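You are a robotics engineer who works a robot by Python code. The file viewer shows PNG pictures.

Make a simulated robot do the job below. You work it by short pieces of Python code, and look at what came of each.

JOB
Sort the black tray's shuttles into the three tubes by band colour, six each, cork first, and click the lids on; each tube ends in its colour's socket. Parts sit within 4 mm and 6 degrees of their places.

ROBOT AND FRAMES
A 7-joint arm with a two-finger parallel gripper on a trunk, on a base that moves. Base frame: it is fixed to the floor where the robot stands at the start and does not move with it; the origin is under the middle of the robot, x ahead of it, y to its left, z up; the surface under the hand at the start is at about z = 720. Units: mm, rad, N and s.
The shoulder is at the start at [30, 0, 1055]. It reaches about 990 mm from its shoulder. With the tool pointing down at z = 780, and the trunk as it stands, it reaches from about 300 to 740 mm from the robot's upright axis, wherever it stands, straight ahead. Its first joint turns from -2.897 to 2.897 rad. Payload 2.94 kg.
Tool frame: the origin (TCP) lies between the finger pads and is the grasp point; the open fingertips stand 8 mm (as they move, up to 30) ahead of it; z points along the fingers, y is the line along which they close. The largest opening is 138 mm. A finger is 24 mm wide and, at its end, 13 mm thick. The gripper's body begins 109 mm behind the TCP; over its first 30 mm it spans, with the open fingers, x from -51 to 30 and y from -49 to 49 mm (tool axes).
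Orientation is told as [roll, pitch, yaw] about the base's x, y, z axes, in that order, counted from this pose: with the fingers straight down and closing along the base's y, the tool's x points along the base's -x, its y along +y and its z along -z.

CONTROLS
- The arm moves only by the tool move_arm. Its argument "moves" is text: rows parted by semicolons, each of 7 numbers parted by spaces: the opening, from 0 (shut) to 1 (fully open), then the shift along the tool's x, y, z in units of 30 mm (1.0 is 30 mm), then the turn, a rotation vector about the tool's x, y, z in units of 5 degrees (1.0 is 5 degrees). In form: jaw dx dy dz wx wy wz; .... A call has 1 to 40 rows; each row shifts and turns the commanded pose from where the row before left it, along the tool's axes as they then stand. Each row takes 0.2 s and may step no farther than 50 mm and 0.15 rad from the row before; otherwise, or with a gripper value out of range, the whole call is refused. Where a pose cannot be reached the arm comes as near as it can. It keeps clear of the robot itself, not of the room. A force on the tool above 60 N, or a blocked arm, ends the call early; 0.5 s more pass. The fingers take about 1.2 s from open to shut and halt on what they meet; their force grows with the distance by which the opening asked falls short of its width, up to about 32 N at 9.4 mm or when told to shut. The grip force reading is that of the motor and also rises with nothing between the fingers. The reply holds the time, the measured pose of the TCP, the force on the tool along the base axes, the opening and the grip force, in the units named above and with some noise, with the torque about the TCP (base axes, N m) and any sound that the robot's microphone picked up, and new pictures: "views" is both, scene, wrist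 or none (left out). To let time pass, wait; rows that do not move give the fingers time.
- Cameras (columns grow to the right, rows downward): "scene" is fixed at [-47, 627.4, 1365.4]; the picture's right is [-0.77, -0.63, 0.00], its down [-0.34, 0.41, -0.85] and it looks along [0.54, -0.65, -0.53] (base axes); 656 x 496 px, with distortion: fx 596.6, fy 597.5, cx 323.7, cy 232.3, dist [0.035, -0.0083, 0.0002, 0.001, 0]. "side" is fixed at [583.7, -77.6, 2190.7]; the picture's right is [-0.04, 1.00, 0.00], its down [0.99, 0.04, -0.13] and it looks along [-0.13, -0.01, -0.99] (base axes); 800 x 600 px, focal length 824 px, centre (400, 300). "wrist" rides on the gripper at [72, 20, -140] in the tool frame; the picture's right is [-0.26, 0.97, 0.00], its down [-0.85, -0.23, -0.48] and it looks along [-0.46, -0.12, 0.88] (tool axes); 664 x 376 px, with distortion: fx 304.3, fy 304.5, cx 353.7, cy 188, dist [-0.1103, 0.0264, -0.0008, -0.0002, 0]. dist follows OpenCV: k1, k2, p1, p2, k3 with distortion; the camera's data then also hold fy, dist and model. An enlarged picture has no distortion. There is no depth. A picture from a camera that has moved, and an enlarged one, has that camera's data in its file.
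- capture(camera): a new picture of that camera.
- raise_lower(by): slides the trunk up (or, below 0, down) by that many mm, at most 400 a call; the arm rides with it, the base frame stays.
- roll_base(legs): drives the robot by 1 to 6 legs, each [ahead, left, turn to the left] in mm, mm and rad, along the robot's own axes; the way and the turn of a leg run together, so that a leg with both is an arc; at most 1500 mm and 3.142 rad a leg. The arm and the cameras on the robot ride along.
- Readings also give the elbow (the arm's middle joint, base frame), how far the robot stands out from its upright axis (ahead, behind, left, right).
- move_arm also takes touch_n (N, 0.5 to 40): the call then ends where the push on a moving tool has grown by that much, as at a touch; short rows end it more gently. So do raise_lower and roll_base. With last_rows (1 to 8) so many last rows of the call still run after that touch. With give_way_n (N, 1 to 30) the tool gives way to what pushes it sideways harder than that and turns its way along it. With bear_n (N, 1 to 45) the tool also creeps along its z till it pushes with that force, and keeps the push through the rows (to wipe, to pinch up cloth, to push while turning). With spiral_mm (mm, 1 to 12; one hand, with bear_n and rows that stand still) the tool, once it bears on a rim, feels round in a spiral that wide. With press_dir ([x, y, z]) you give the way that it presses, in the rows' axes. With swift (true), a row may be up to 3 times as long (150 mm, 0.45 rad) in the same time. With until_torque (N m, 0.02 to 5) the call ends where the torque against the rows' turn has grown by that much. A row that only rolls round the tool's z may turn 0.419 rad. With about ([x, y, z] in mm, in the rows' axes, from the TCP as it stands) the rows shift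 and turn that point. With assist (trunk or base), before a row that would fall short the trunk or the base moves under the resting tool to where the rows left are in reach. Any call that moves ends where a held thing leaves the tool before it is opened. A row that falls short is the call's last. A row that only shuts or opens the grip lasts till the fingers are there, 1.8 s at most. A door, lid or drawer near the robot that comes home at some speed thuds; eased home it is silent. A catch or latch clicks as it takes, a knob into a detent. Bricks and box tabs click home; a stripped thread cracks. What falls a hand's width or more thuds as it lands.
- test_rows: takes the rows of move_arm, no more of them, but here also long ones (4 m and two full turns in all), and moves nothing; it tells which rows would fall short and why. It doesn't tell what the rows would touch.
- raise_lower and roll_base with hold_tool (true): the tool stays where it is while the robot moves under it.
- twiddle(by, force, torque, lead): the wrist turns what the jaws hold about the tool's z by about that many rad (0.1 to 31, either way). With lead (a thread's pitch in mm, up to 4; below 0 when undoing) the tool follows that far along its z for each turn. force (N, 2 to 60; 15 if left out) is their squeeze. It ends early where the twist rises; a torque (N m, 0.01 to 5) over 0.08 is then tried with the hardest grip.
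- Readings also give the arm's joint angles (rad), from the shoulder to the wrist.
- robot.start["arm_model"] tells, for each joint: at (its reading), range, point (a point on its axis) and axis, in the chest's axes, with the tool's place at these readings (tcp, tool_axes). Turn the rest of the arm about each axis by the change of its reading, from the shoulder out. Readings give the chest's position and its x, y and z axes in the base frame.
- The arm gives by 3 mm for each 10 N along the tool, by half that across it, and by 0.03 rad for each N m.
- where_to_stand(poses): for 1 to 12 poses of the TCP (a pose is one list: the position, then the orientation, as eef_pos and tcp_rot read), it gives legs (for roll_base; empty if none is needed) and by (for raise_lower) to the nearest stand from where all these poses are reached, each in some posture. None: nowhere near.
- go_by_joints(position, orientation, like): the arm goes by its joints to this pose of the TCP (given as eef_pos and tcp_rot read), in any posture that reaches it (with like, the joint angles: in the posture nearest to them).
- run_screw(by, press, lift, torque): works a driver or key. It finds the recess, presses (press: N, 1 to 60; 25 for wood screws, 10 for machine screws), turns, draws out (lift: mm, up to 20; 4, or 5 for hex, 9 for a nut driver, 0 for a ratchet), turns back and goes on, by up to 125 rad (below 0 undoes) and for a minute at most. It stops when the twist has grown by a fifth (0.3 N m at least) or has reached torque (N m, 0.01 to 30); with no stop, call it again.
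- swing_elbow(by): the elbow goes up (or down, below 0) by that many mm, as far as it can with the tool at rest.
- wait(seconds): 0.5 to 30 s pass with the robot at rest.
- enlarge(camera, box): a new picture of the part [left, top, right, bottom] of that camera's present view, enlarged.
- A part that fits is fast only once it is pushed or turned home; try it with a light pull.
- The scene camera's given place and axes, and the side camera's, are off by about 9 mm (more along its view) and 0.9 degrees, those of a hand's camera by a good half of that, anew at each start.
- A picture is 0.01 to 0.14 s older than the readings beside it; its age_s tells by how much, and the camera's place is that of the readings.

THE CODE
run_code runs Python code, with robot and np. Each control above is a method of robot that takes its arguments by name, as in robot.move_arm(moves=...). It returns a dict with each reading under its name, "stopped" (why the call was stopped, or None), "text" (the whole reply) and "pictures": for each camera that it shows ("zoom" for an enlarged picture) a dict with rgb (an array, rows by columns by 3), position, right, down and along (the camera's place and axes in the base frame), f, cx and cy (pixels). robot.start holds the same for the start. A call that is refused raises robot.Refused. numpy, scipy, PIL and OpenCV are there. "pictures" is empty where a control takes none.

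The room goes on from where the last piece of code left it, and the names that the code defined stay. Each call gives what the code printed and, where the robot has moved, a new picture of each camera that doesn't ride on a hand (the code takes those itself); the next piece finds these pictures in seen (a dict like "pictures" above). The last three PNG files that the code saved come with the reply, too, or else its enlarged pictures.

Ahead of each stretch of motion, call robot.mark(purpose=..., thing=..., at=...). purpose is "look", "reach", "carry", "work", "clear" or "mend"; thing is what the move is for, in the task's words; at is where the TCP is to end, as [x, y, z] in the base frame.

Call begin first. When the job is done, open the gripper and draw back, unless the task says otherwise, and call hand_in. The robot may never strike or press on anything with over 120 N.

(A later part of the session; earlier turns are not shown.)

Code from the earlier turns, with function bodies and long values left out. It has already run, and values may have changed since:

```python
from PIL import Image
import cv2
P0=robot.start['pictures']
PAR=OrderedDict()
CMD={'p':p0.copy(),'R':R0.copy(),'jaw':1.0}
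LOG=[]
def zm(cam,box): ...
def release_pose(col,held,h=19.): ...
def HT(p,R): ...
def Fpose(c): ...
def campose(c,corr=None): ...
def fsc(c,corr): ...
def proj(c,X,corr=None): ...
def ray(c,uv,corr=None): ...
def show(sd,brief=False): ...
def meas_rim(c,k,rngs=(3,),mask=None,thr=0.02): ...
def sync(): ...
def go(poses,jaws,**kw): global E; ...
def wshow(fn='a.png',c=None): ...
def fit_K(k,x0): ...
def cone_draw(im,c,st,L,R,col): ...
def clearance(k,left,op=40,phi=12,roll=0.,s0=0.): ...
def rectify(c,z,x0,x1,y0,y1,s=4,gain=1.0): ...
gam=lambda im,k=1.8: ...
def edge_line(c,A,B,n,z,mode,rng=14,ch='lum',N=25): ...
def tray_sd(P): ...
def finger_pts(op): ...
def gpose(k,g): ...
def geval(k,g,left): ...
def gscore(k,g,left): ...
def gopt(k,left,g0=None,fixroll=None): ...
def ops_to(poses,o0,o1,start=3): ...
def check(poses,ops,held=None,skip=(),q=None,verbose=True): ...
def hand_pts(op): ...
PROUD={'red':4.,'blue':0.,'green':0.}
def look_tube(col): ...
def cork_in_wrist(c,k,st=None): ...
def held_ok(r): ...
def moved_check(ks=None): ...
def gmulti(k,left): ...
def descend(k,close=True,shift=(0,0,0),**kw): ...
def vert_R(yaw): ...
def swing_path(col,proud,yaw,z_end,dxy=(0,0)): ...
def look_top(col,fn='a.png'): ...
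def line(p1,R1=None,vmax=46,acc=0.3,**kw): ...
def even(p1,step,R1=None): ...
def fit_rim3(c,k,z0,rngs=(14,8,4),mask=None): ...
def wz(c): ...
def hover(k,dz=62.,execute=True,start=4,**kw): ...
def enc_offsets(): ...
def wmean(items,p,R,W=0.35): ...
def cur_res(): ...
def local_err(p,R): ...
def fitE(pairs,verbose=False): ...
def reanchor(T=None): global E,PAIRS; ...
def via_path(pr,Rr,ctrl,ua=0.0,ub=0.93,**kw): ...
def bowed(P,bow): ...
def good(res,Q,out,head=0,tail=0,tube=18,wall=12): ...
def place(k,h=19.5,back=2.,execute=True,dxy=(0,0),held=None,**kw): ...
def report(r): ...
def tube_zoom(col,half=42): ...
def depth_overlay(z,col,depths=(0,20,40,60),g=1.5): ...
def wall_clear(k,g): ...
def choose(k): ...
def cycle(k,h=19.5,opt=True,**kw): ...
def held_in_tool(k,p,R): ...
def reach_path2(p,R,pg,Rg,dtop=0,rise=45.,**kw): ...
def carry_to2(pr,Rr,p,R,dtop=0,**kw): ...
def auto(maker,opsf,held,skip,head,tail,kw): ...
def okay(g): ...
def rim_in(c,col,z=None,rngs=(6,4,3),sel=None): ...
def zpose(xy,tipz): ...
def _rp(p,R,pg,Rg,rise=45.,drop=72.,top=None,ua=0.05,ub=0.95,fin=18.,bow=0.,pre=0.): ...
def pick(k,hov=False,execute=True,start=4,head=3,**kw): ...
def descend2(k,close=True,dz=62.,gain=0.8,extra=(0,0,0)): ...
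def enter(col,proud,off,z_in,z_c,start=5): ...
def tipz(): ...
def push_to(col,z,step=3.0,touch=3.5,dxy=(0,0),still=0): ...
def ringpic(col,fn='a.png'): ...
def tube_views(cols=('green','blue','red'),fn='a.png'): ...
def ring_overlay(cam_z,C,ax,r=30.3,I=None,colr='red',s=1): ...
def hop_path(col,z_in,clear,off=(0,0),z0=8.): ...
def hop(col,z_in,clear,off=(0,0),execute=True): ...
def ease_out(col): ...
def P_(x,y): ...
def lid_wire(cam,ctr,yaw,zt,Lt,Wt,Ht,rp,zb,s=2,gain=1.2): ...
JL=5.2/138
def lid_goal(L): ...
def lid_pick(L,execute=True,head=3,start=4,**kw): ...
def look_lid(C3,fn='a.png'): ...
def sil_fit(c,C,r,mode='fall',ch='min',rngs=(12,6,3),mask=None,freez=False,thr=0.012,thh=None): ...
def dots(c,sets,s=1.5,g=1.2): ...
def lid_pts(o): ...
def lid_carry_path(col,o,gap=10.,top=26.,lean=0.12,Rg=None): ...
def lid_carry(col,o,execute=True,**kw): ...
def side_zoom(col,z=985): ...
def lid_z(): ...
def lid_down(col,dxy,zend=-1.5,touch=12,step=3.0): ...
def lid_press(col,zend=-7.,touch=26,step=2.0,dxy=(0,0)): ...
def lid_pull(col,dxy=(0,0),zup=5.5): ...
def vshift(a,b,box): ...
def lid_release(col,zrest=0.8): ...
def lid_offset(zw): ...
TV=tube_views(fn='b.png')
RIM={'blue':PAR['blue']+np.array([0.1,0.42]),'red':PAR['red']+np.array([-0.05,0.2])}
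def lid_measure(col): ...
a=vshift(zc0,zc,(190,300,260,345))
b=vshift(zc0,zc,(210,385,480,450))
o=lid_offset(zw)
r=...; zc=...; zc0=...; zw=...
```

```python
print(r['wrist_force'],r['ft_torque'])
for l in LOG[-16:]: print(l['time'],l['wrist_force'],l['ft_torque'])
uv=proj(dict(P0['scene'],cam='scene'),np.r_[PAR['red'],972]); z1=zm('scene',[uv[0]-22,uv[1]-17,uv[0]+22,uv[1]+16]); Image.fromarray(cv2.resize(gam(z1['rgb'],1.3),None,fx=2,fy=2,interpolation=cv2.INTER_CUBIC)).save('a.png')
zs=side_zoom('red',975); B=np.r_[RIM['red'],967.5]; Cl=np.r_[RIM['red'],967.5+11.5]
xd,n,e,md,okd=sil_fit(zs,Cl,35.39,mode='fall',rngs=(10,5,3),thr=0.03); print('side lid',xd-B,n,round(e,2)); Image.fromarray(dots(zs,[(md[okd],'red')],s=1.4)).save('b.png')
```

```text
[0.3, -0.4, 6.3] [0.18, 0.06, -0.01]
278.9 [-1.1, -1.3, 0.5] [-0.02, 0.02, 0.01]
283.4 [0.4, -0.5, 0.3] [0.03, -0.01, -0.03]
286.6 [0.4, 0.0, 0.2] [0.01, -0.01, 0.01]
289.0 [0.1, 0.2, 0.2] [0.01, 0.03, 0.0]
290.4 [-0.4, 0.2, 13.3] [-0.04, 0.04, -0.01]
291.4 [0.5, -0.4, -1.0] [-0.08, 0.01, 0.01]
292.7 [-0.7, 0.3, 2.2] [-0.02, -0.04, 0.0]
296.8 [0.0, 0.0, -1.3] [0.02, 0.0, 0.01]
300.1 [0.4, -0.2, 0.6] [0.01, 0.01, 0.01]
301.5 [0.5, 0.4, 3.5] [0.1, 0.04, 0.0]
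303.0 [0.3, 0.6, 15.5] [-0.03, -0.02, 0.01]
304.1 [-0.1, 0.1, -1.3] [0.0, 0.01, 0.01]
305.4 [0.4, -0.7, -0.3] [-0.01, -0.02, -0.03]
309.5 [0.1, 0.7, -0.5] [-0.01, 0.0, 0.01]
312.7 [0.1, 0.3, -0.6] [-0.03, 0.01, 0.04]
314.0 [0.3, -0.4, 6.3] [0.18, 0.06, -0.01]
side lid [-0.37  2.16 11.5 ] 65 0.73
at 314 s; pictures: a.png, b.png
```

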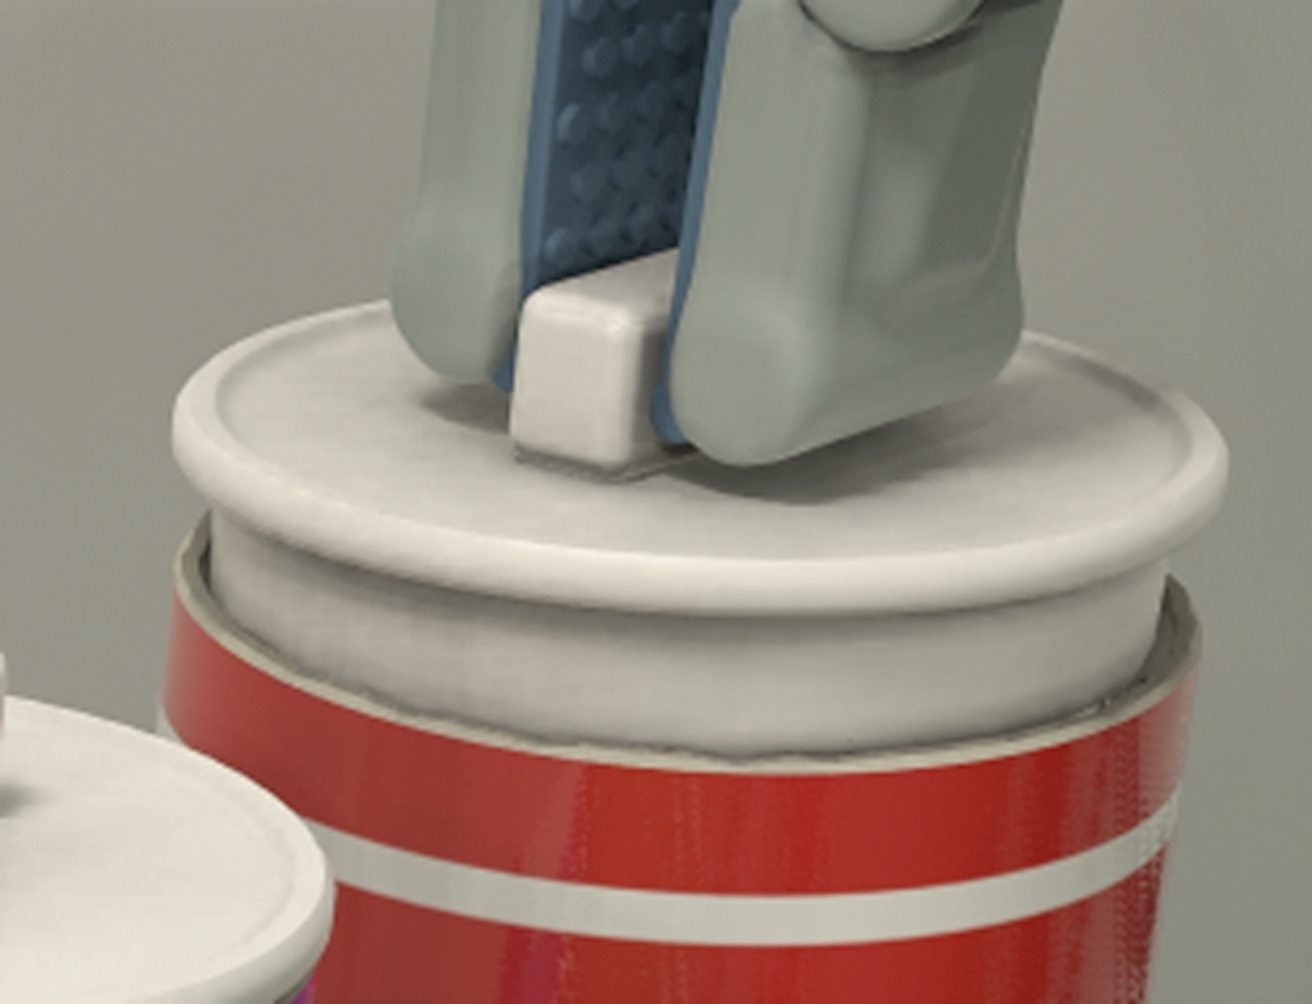

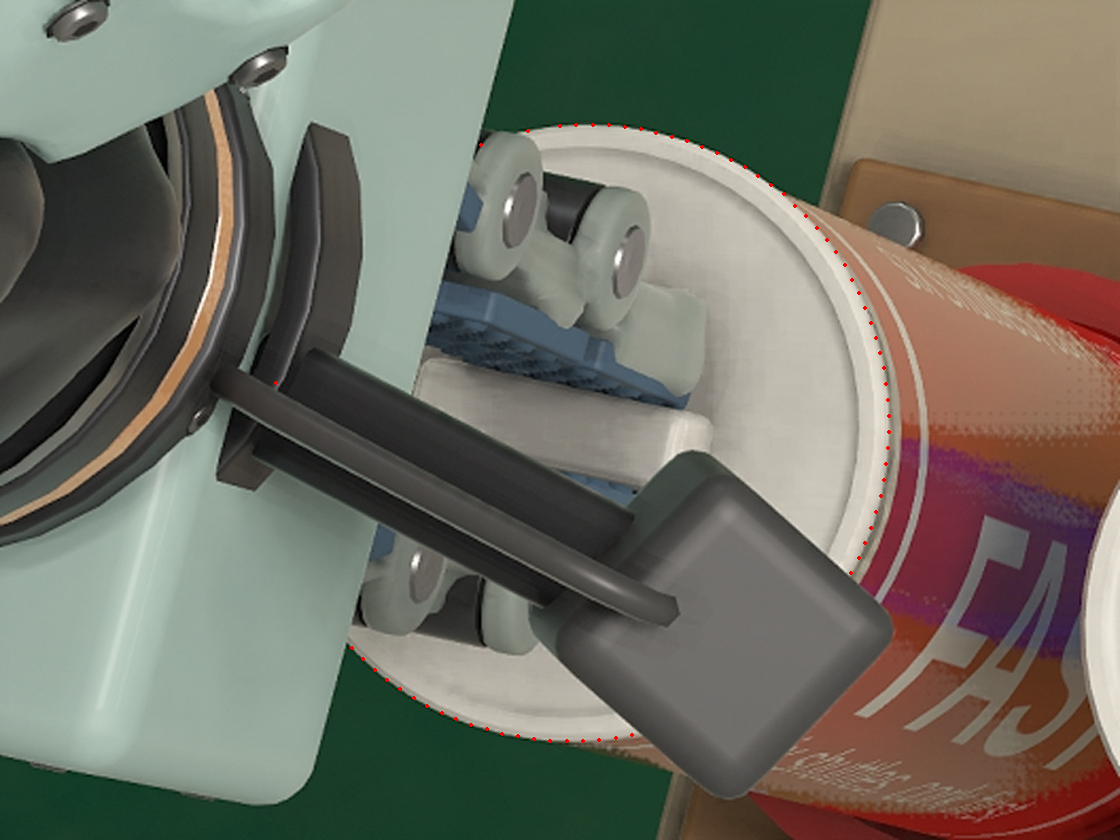

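```python
p0=CMD['p'].copy(); Rv=CMD['R']; d=np.array([0.4,-1.7])
poses=[(p0+np.r_[0,0,3.5],Rv),(p0+np.r_[d*0.3,6.0],Rv),(p0+np.r_[d,6.0],Rv),(p0+np.r_[d,4.0],Rv),(p0+np.r_[d,2.0],Rv),(p0+np.r_[d,0.0],Rv)]
robot.mark(purpose='mend',thing='centre the lid on the red tube',at=poses[-1][0].round().tolist())
r=go(poses,JL,touch_n=12); print(r['wrist_force'],r['ft_torque'])
if r['stopped']: reanchor()
zc,zw=look_lid(np.r_[PAR['red'],972],fn='b.png'); print(lid_z())
```

```text
t 315.4 stop None w 10.3 gf 14.9 F [0.3, -0.1, 6.6] q [0.609, 0.853, -0.429, 0.824, 0.314, 1.513, 0.81] []
  F-pose [ 480.9  -452.4  1006.62] off [-0.6   1.29  1.93] deg [-0.18 -0.03 -0.06]
[0.3, -0.1, 6.6] [0.03, 0.1, 0.0]
5.5
at 315 s; pictures: scene, side, b.png
```

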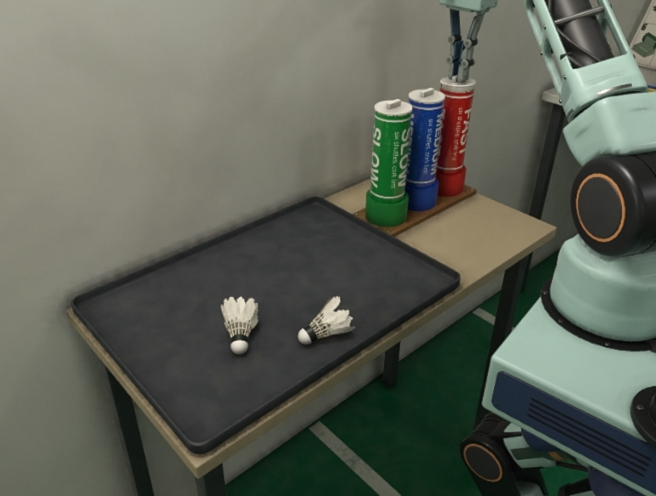

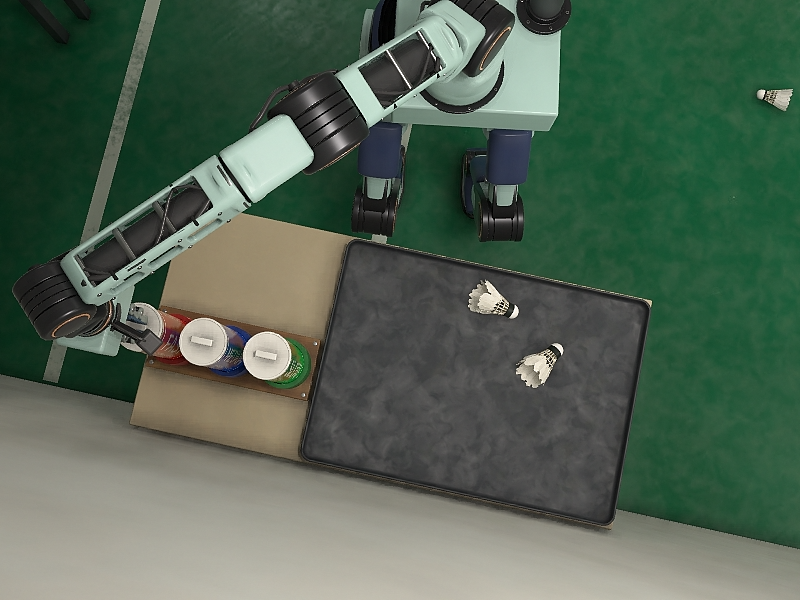

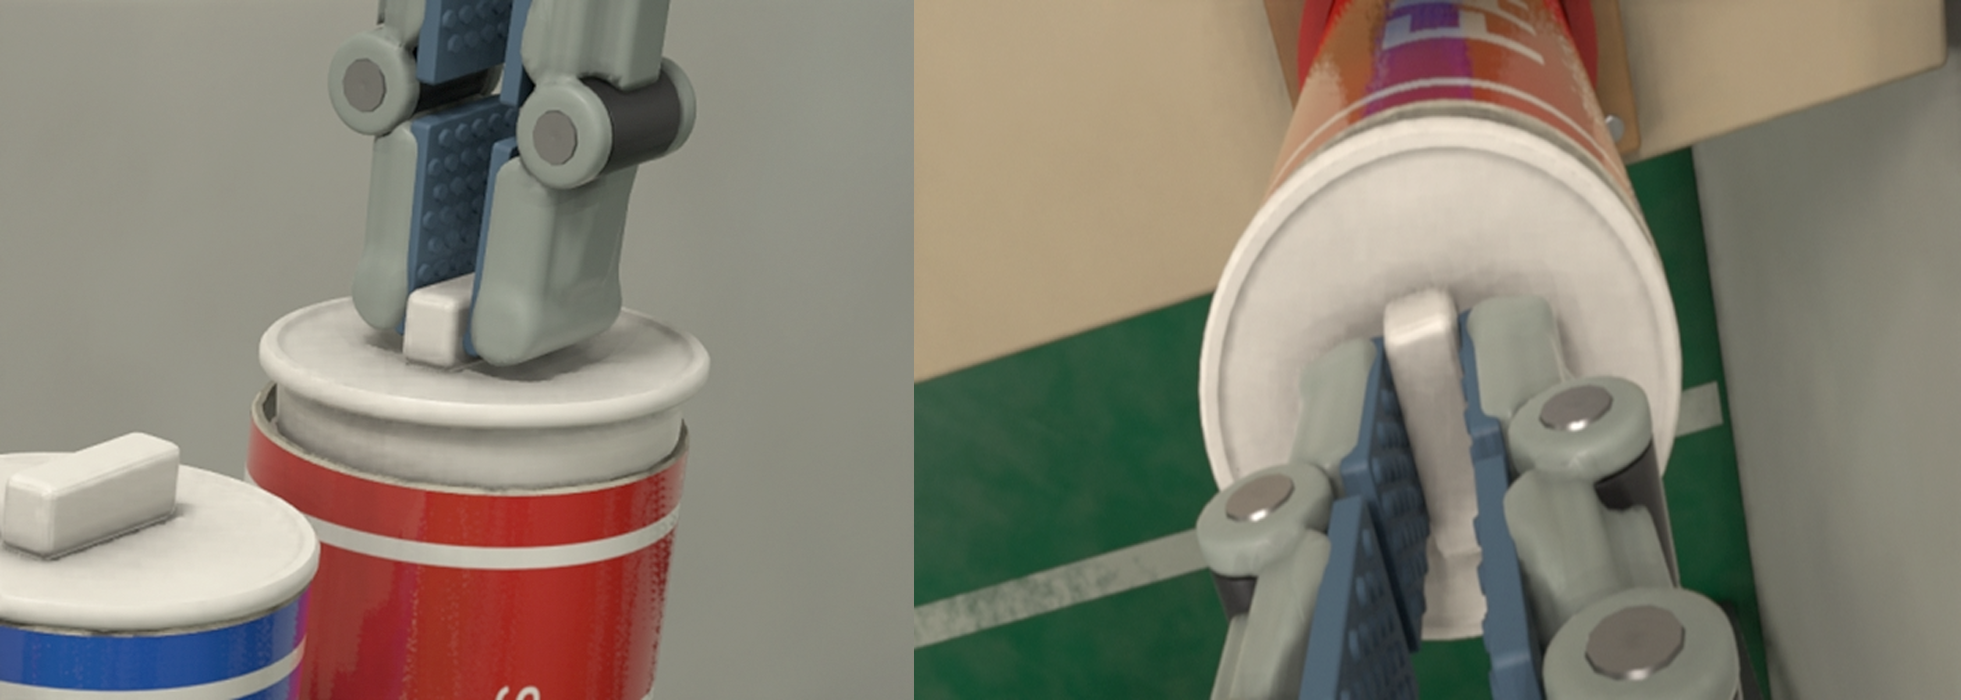

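```python
def rel_red(gap=10.):
    uv=proj(dict(P0['scene'],cam='scene'),np.r_[PAR['red'],972]); z1=zm('scene',[uv[0]-22,uv[1]-17,uv[0]+22,uv[1]+16])
    zs=side_zoom('red',975); B=np.r_[RIM['red'],967.5]; Cl=np.r_[RIM['red'],967.5+gap+1.8]
    xd,n,e,md,okd=sil_fit(zs,Cl,35.39,mode='fall',rngs=(10,5,3),thr=0.03); print('side lid',xd-B,n,round(e,2))
    return z1,zs
z2,zs2=rel_red()
print('scene rim',rim_in(z2,'red',rngs=(10,6,3))[0]-RIM['red'],' before',rim_in(z1,'red',rngs=(10,6,3))[0]-RIM['red'], 'free',rim_in(TV['red'][1],'red')[0]-RIM['red'])
Image.fromarray(np.hstack([cv2.resize(gam(z['rgb'],1.3),None,fx=1.5,fy=1.5,interpolation=cv2.INTER_CUBIC) for z in (z1,z2)])).save('a.png')
Image.fromarray(np.hstack([zs['rgb'],zs2['rgb']])).save('b.png')
print('tube shift px',vshift(z1,z2,(200,395,590,455)),'lid',vshift(z1,z2,(100,170,330,290)),'px/mm',z2['f']/np.linalg.norm(np.r_[PAR['red'],972]-z2['position']))
m=[robot.capture(camera='wrist') for i in range(1)]; print(m[0].keys())
```

```text
side lid [-0.74  0.3  11.8 ] 61 0.76
scene rim [ 0.21 -0.14]  before [-0.38  0.43] free [0.79 0.2 ]
tube shift px (np.int64(1), np.int64(-3), 1.0) lid (np.int64(10), np.int64(0), 0.99) px/mm 7.0611343777081155
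dict_keys(['stopped', 'text', 'taken', 'pictures'])
at 315 s; pictures: a.png, b.png
```

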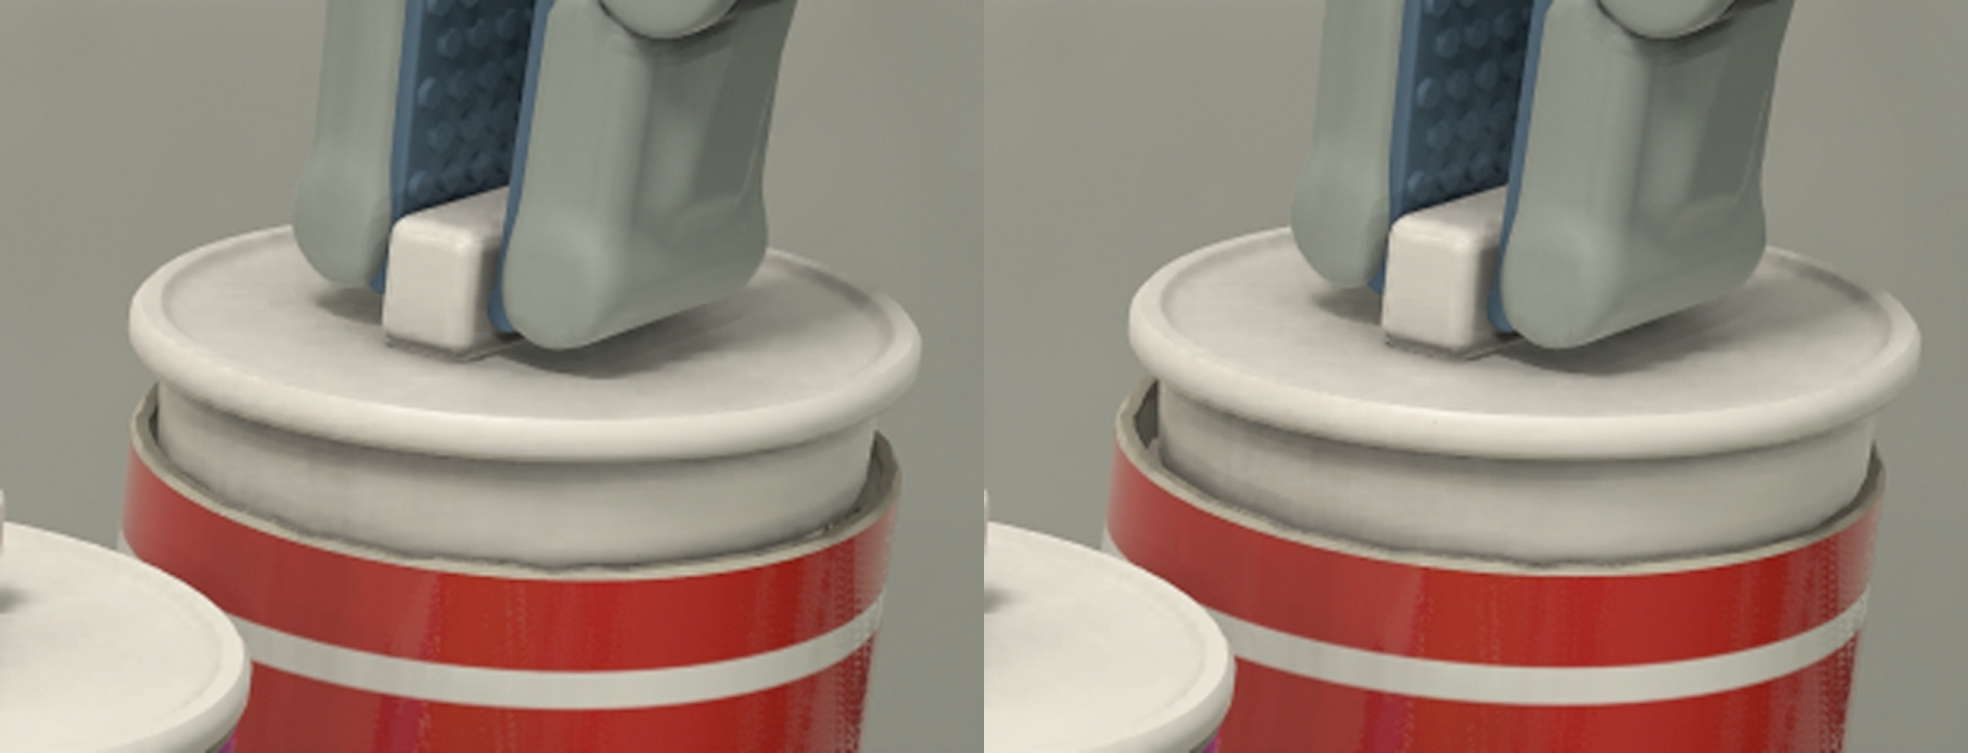

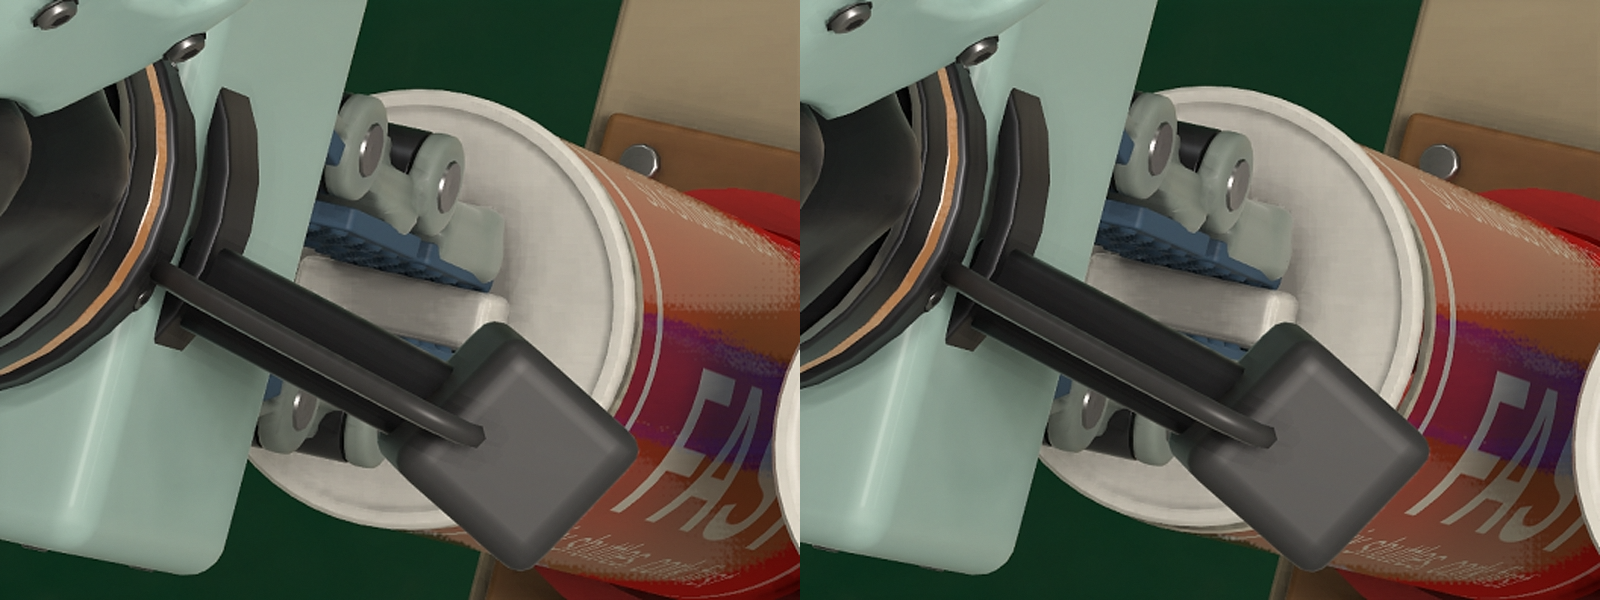

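```python
p0=CMD['p'].copy(); d=np.array([0.96,-0.29])
poses=[(p0+np.r_[d*s,h],Rv) for s,h in ((0.6,1.0),(1.5,1.5),(2.4,1.5),(2.4,1.5))]
robot.mark(purpose='mend',thing='centre the lid on the red tube',at=poses[-1][0].round().tolist())
PAIRS=[]; r=go(poses,JL,touch_n=12); print(r['wrist_force'],r['ft_torque'])
if r['stopped']: reanchor()
z3,zs3=rel_red()
Image.fromarray(np.hstack([cv2.resize(gam(z['rgb'],1.3),None,fx=1.5,fy=1.5,interpolation=cv2.INTER_CUBIC) for z in (z2,z3)])).save('a.png')
print('tube shift px',vshift(z2,z3,(200,395,590,455)),'lid',vshift(z2,z3,(100,170,330,290)))
```

```text
t 316.4 stop None w 10.3 gf 14.6 F [-0.5, 0.0, 3.5] q [0.611, 0.864, -0.429, 0.803, 0.316, 1.525, 0.815] []
  F-pose [ 482.32 -454.04 1008.15] off [-1.49  0.35  1.95] deg [-0.1   0.2  -0.17]
[-0.5, 0.0, 3.5] [-0.02, 0.12, 0.03]
side lid [ 0.62 -0.27 11.8 ] 53 0.77
tube shift px (np.int64(-6), np.int64(-4), 0.99) lid (np.int64(-7), np.int64(-3), 0.99)
at 316 s; pictures: scene, side, a.png
```

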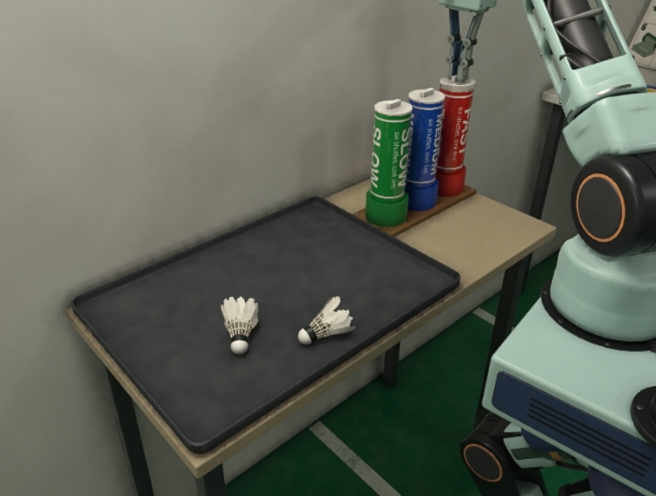

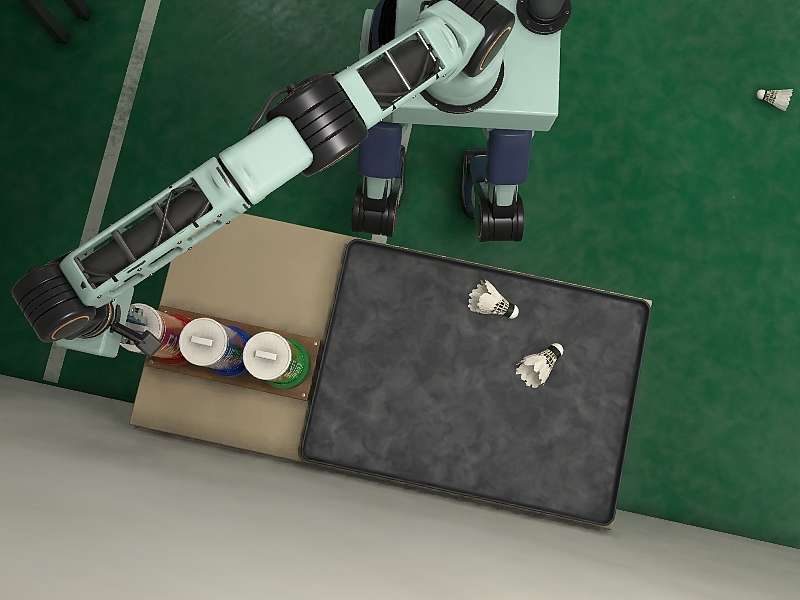

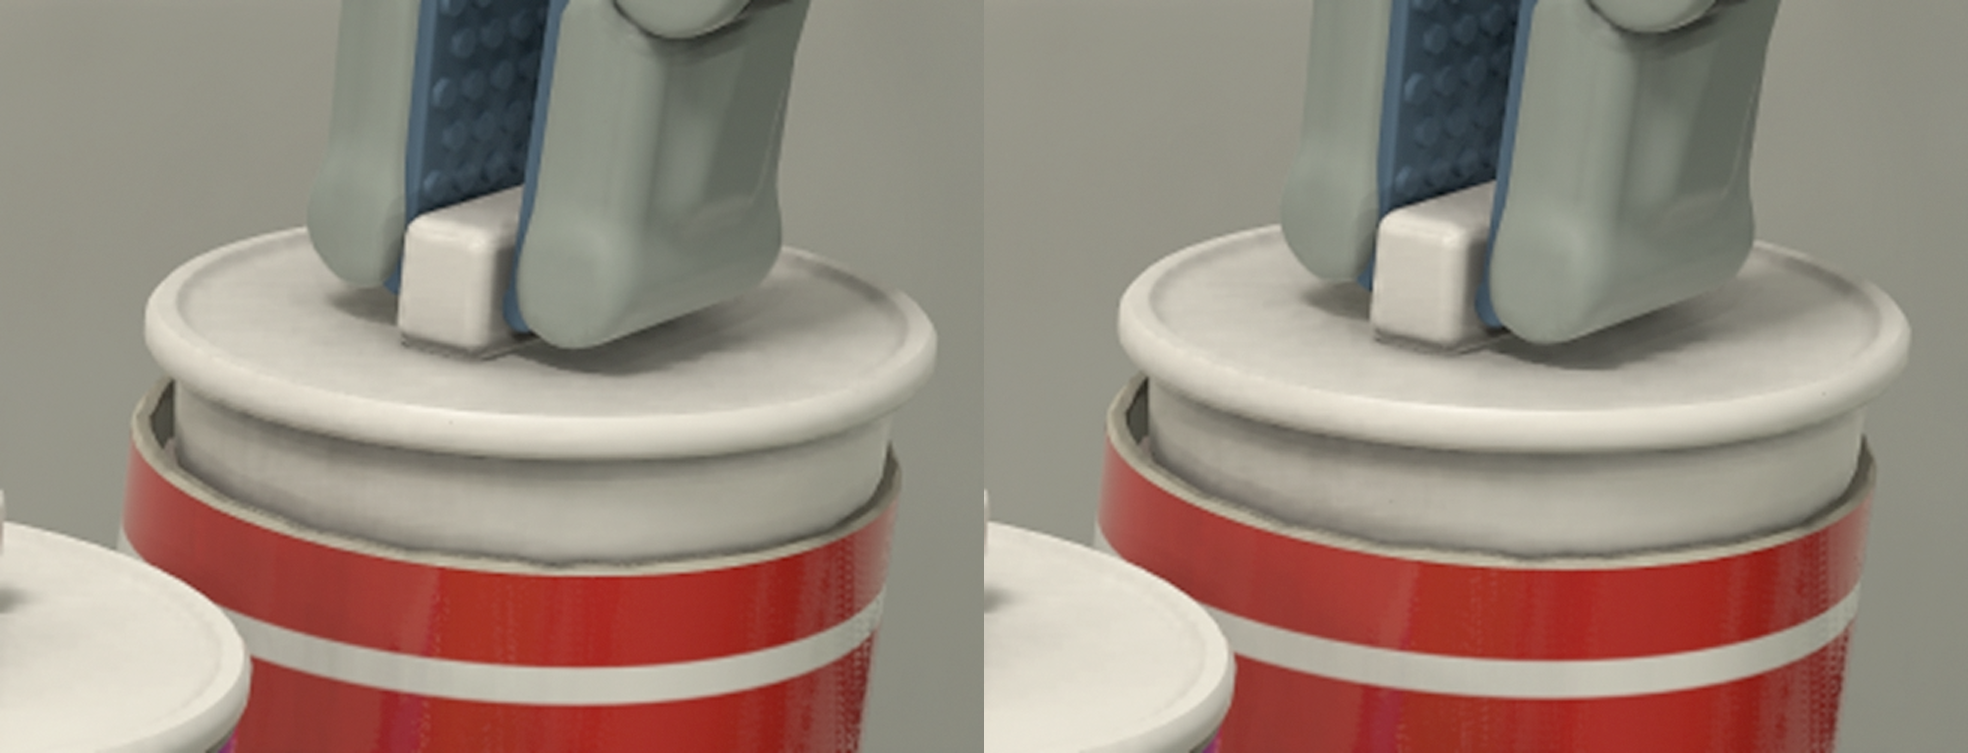

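```python
p0=CMD['p'].copy()
poses=[(p0+[0,0,h],Rv) for h in (2.0,4.2,4.2,4.2)]
robot.mark(purpose='mend',thing='centre the lid on the red tube',at=poses[-1][0].round().tolist())
r=go(poses,JL); print(r['wrist_force'],r['ft_torque'],lid_z())
z4,zs4=rel_red(11.5)
Image.fromarray(np.hstack([cv2.resize(gam(z['rgb'],1.3),None,fx=1.5,fy=1.5,interpolation=cv2.INTER_CUBIC) for z in (z3,z4)])).save('a.png')
print('tube shift px',vshift(z2,z4,(200,395,590,455)),'lid',vshift(z2,z4,(100,170,330,290)))
print('scene rim',rim_in(z4,'red',rngs=(10,6,3))[0]-RIM['red'])
Image.fromarray(np.hstack([zs2['rgb'],zs4['rgb']])).save('b.png')
```

```text
t 317.3 stop None w 10.3 gf 14.3 F [0.15, 0.08, -0.26] q [0.614, 0.866, -0.426, 0.791, 0.318, 1.532, 0.815] []
  F-pose [ 484.69 -453.31 1010.98] off [0.88 1.08 0.59] deg [0.03 0.   0.  ]
[0.0, 0.1, 0.0] [-0.01, 0.02, -0.04] 11.476012684422358
side lid [ 2.26 -0.8  13.3 ] 62 0.73
tube shift px (np.int64(-1), np.int64(-1), 1.0) lid (np.int64(-15), np.int64(-21), 0.97)
scene rim [ 0.44 -0.77]
at 317 s; pictures: scene, side, a.png, b.png
```

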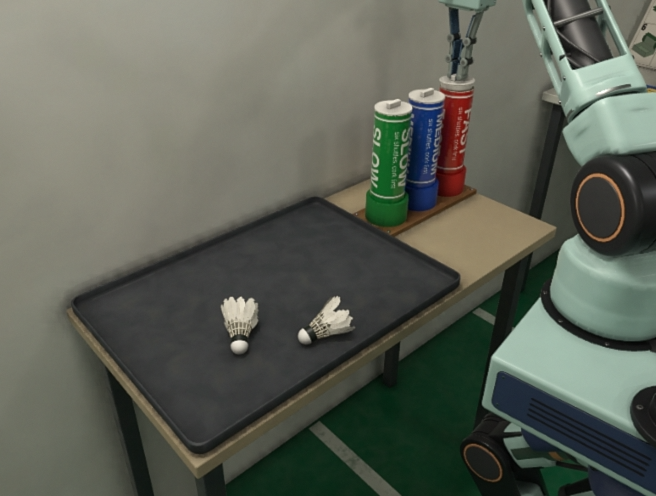

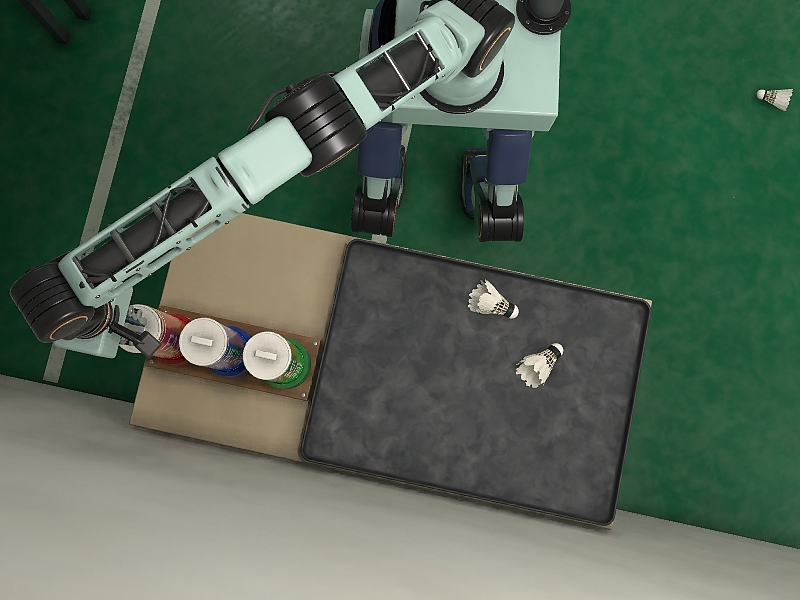

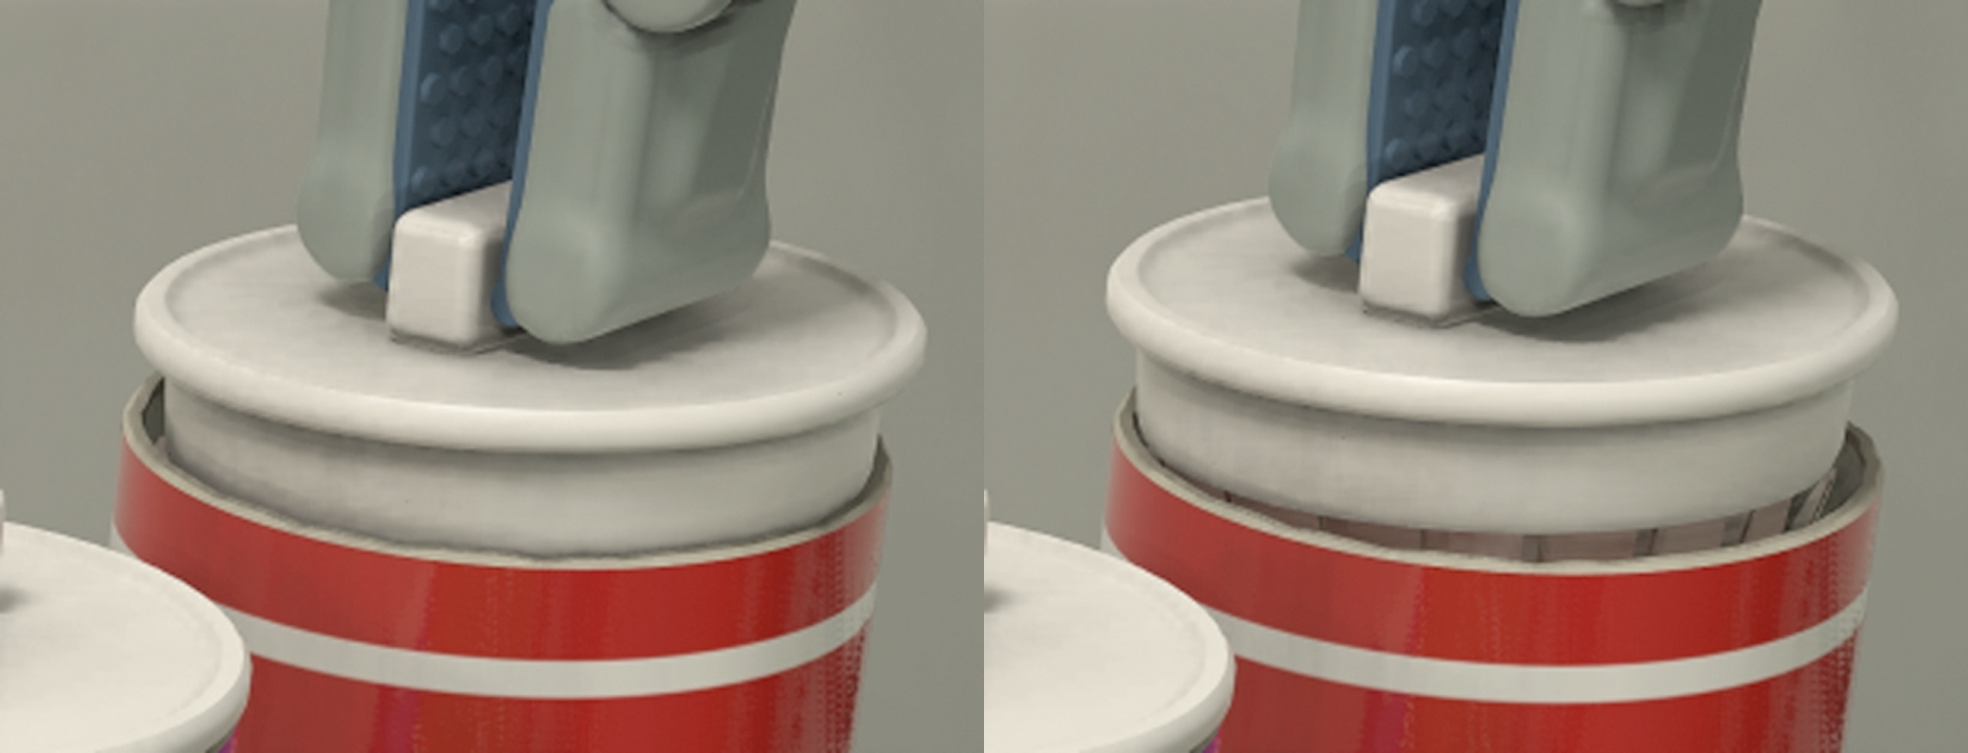

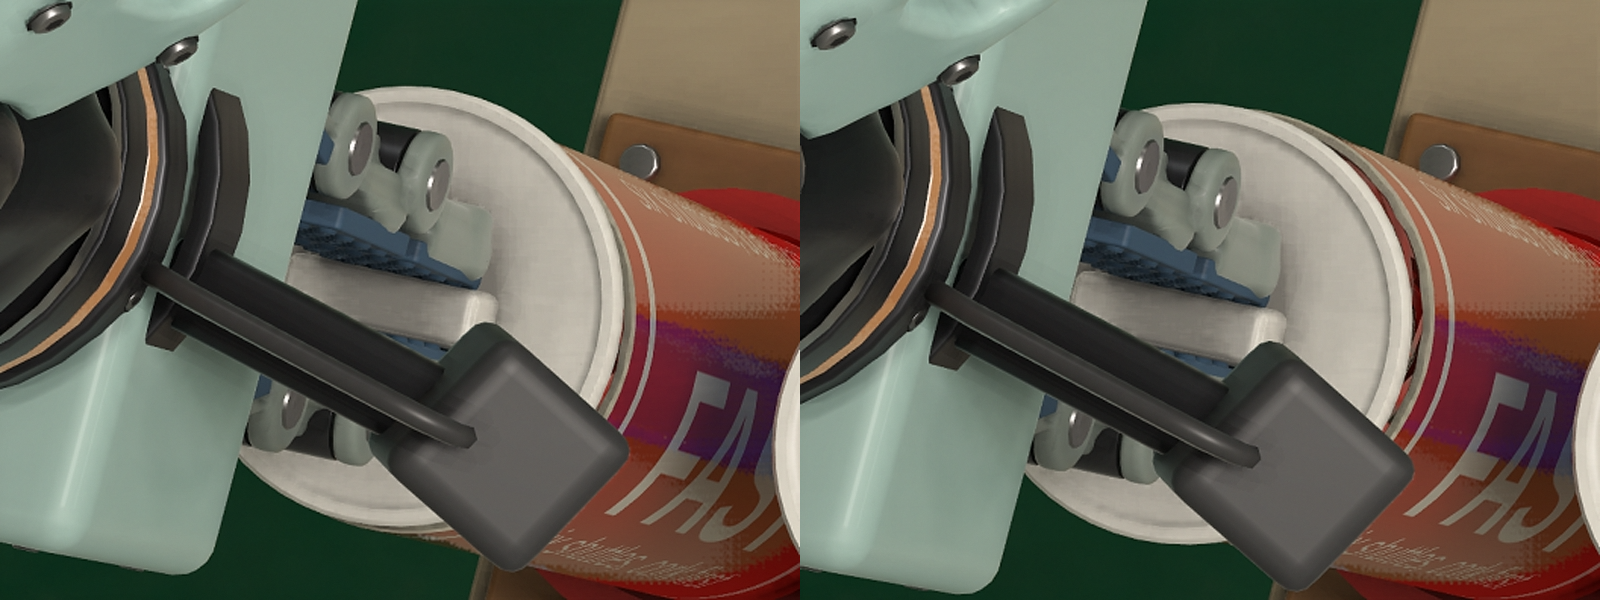

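```python
def lid_vs_stripe(col,gap):
    zs=side_zoom(col,975); ctr=RIM.get(col,PAR[col]); B=np.r_[ctr,967.5]
    thh=np.radians(np.linspace(5,200,100))
    xd,n,e,md,okd=sil_fit(zs,B+[0,0,gap+1.8],35.39,mode='fall',rngs=(16,8,4,3) if col=='red' else (8,4,3),thr=0.03,thh=thh)
    ths=np.radians(np.linspace(35,175,80))
    xs,n2,e2,ms,oks=sil_fit(zs,B+[0,0,-12.],34.7,mode='ridge',rngs=(6,4,3),thr=0.02,thh=ths)
    print(col,'lid',(xd-B)[:2],n,round(e,2),'stripe',(xs-B)[:2],n2,round(e2,2),'rel',(xd-xs)[:2])
    return dots(zs,[(md[okd],'red'),(ms[oks],'blue')],s=0.8)
Image.fromarray(np.hstack([lid_vs_stripe('green',0.4),lid_vs_stripe('blue',0.4),lid_vs_stripe('red',11.9)])).save('a.png')
```

```text
green lid [-0.06  0.88] 100 0.31 stripe [-0.72 -0.47] 75 0.54 rel [0.66 1.35]
blue lid [-0.29 -0.12] 100 0.41 stripe [-0.39 -0.45] 68 0.26 rel [0.11 0.34]
red lid [ 2.45 -0.67] 60 0.62 stripe [ 0.48 -0.76] 59 0.29 rel [1.97 0.1 ]
at 317 s; pictures: a.png
```

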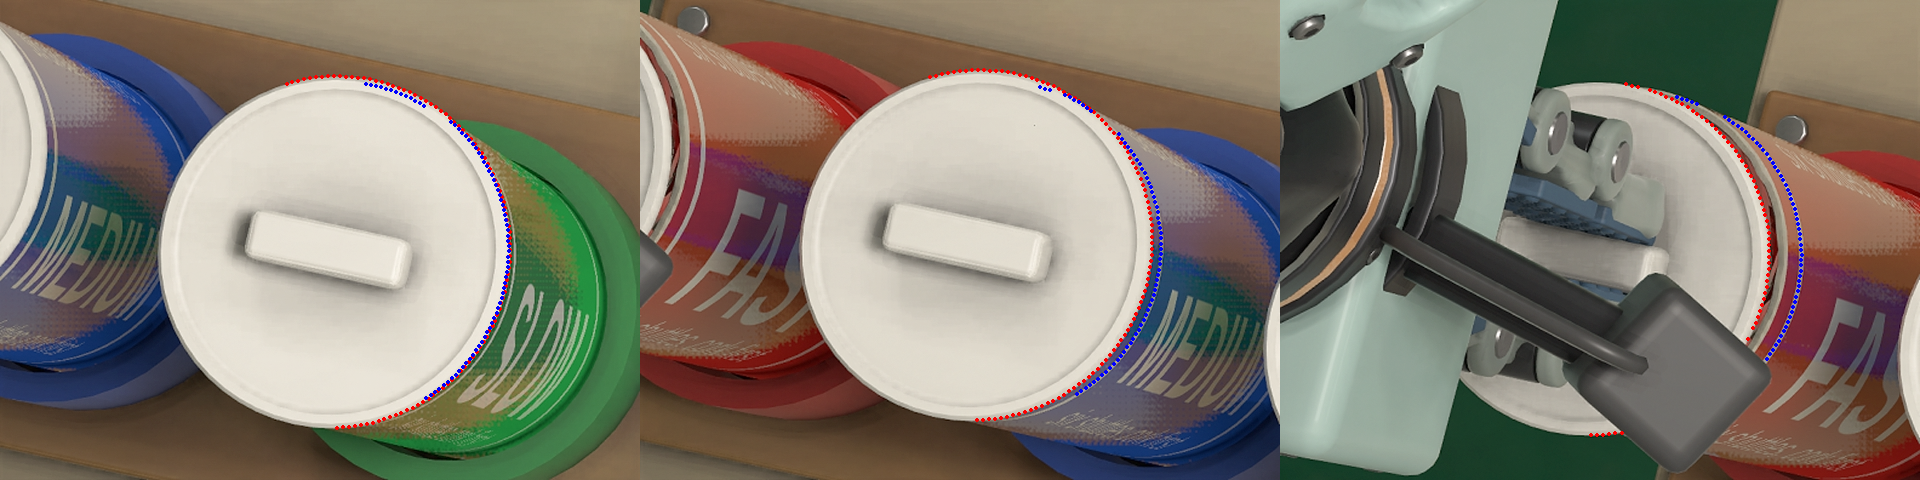

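```python
p0=CMD['p'].copy(); d=np.array([-1.55,0.45])
poses=[(p0+np.r_[d,h],Rv) for h in (0,-0.3,-2,-4,-6)]
robot.mark(purpose='mend',thing='set the lid centred into the red tube',at=poses[-1][0].round().tolist())
r=go(poses,JL,touch_n=10); print(r['wrist_force'],r['ft_torque'],lid_z())
if r['stopped']: reanchor()
z5,zs5=rel_red(6)
Image.fromarray(np.hstack([cv2.resize(gam(z['rgb'],1.3),None,fx=1.5,fy=1.5,interpolation=cv2.INTER_CUBIC) for z in (z4,z5)])).save('a.png')
print('tube shift px',vshift(z4,z5,(200,395,590,455)),'lid',vshift(z5,z4,(100,200,330,290)))
```

```text
t 318.7 stop None w 10.3 gf 15.0 F [-1.1, 0.1, 4.3] q [0.609, 0.857, -0.428, 0.822, 0.316, 1.51, 0.812] []
  F-pose [ 480.85 -453.45 1007.24] off [-1.87 -0.09  2.56] deg [-0.29 -0.07 -0.09]
[-1.1, 0.1, 4.3] [-0.01, 0.01, -0.03] 5.476012684422358
side lid [-0.06 -1.16  7.8 ] 61 0.65
tube shift px (np.int64(-1), np.int64(-1), 1.0) lid (np.int64(-11), np.int64(-27), 0.96)
at 319 s; pictures: scene, side, a.png
```

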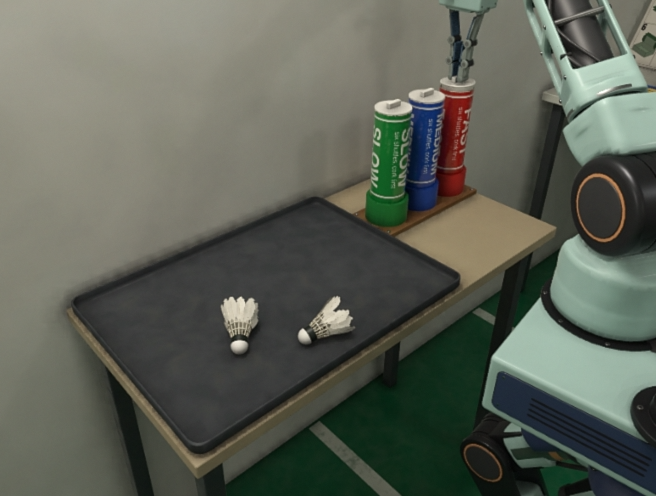

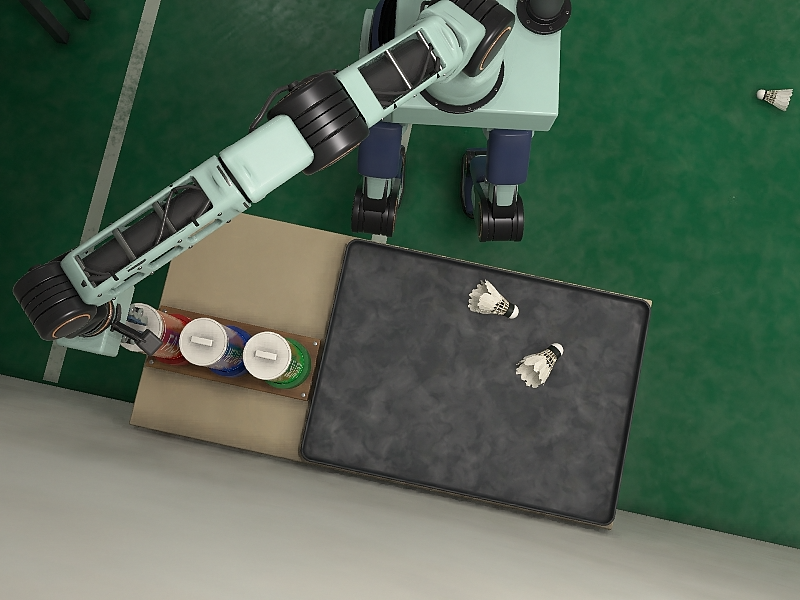

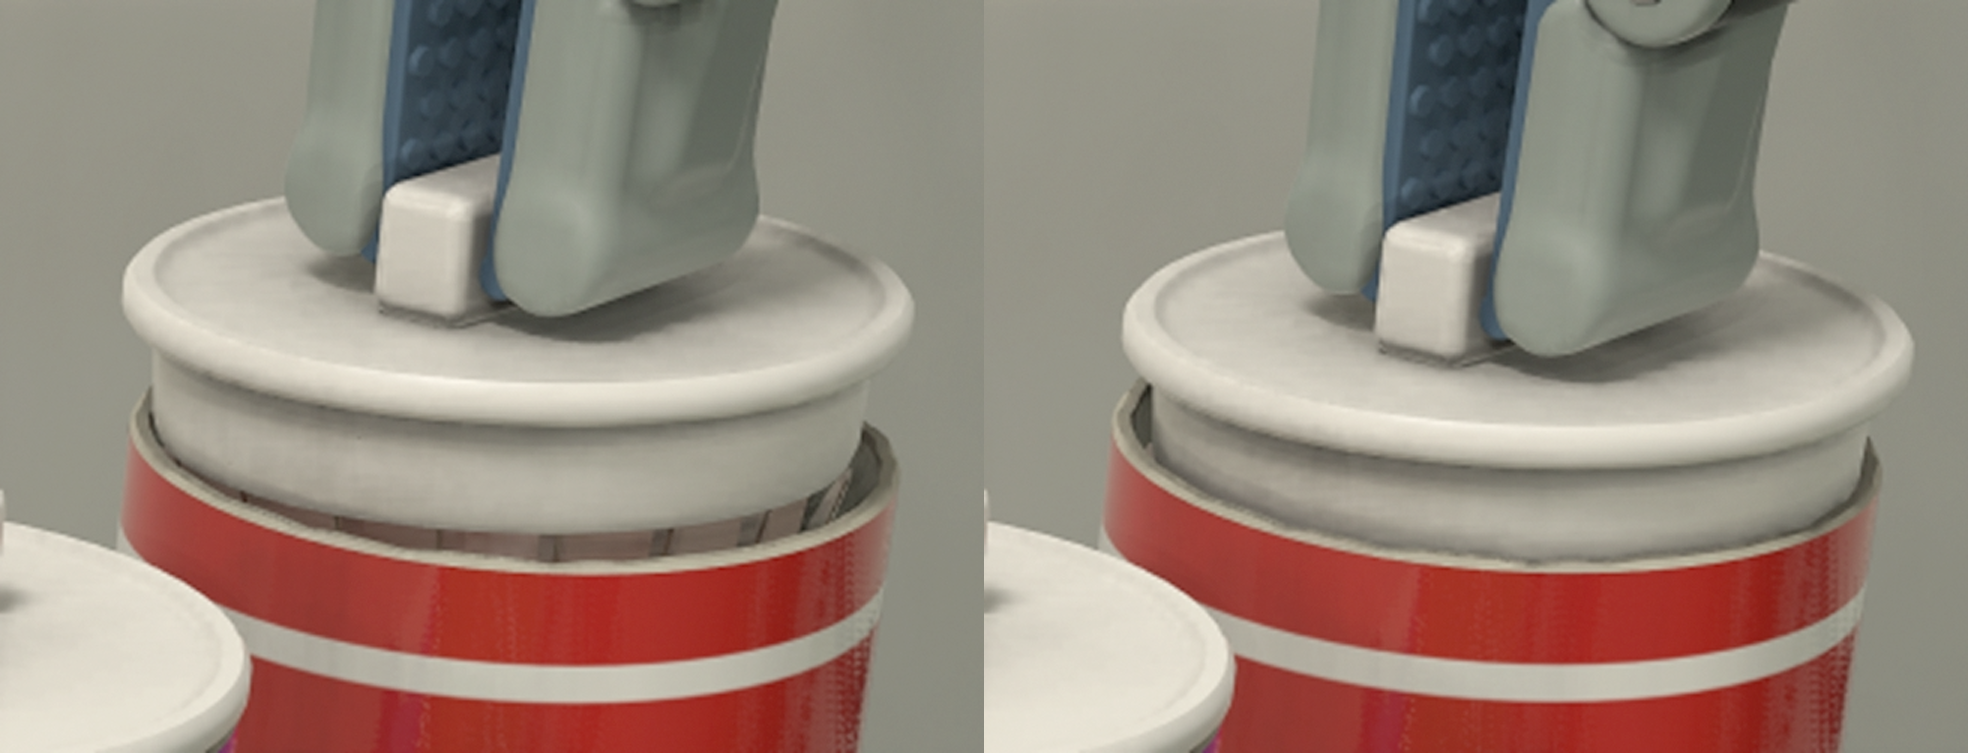

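```python
r=lid_press('red',zend=-8.0,step=2.0,touch=22); print(r['wrist_force'],r['ft_torque'],r['text'].split('chest axes')[1])
zc,zw=look_lid(np.r_[PAR['red'],972]); zc0=zc
```

```text
t 320.5 stop None w 10.3 gf 14.8 F [-0.8, 0.6, 15.6] q [0.602, 0.853, -0.428, 0.853, 0.316, 1.478, 0.808] ['heard: snap']
  F-pose [ 483.37 -453.14 1000.38] off [0.65 0.22 9.18] deg [-0.5  -0.3   0.04]
  flange at -8.0
[-0.8, 0.6, 15.6] [-0.07, 0.0, 0.02] : [[1.0, 0.0, 0.0013], [0.0, 1.0, -0.0012], [-0.0013, 0.0012, 1.0]]
heard: snap
stops so far: 1
at 320 s; pictures: scene, side, a.png
```

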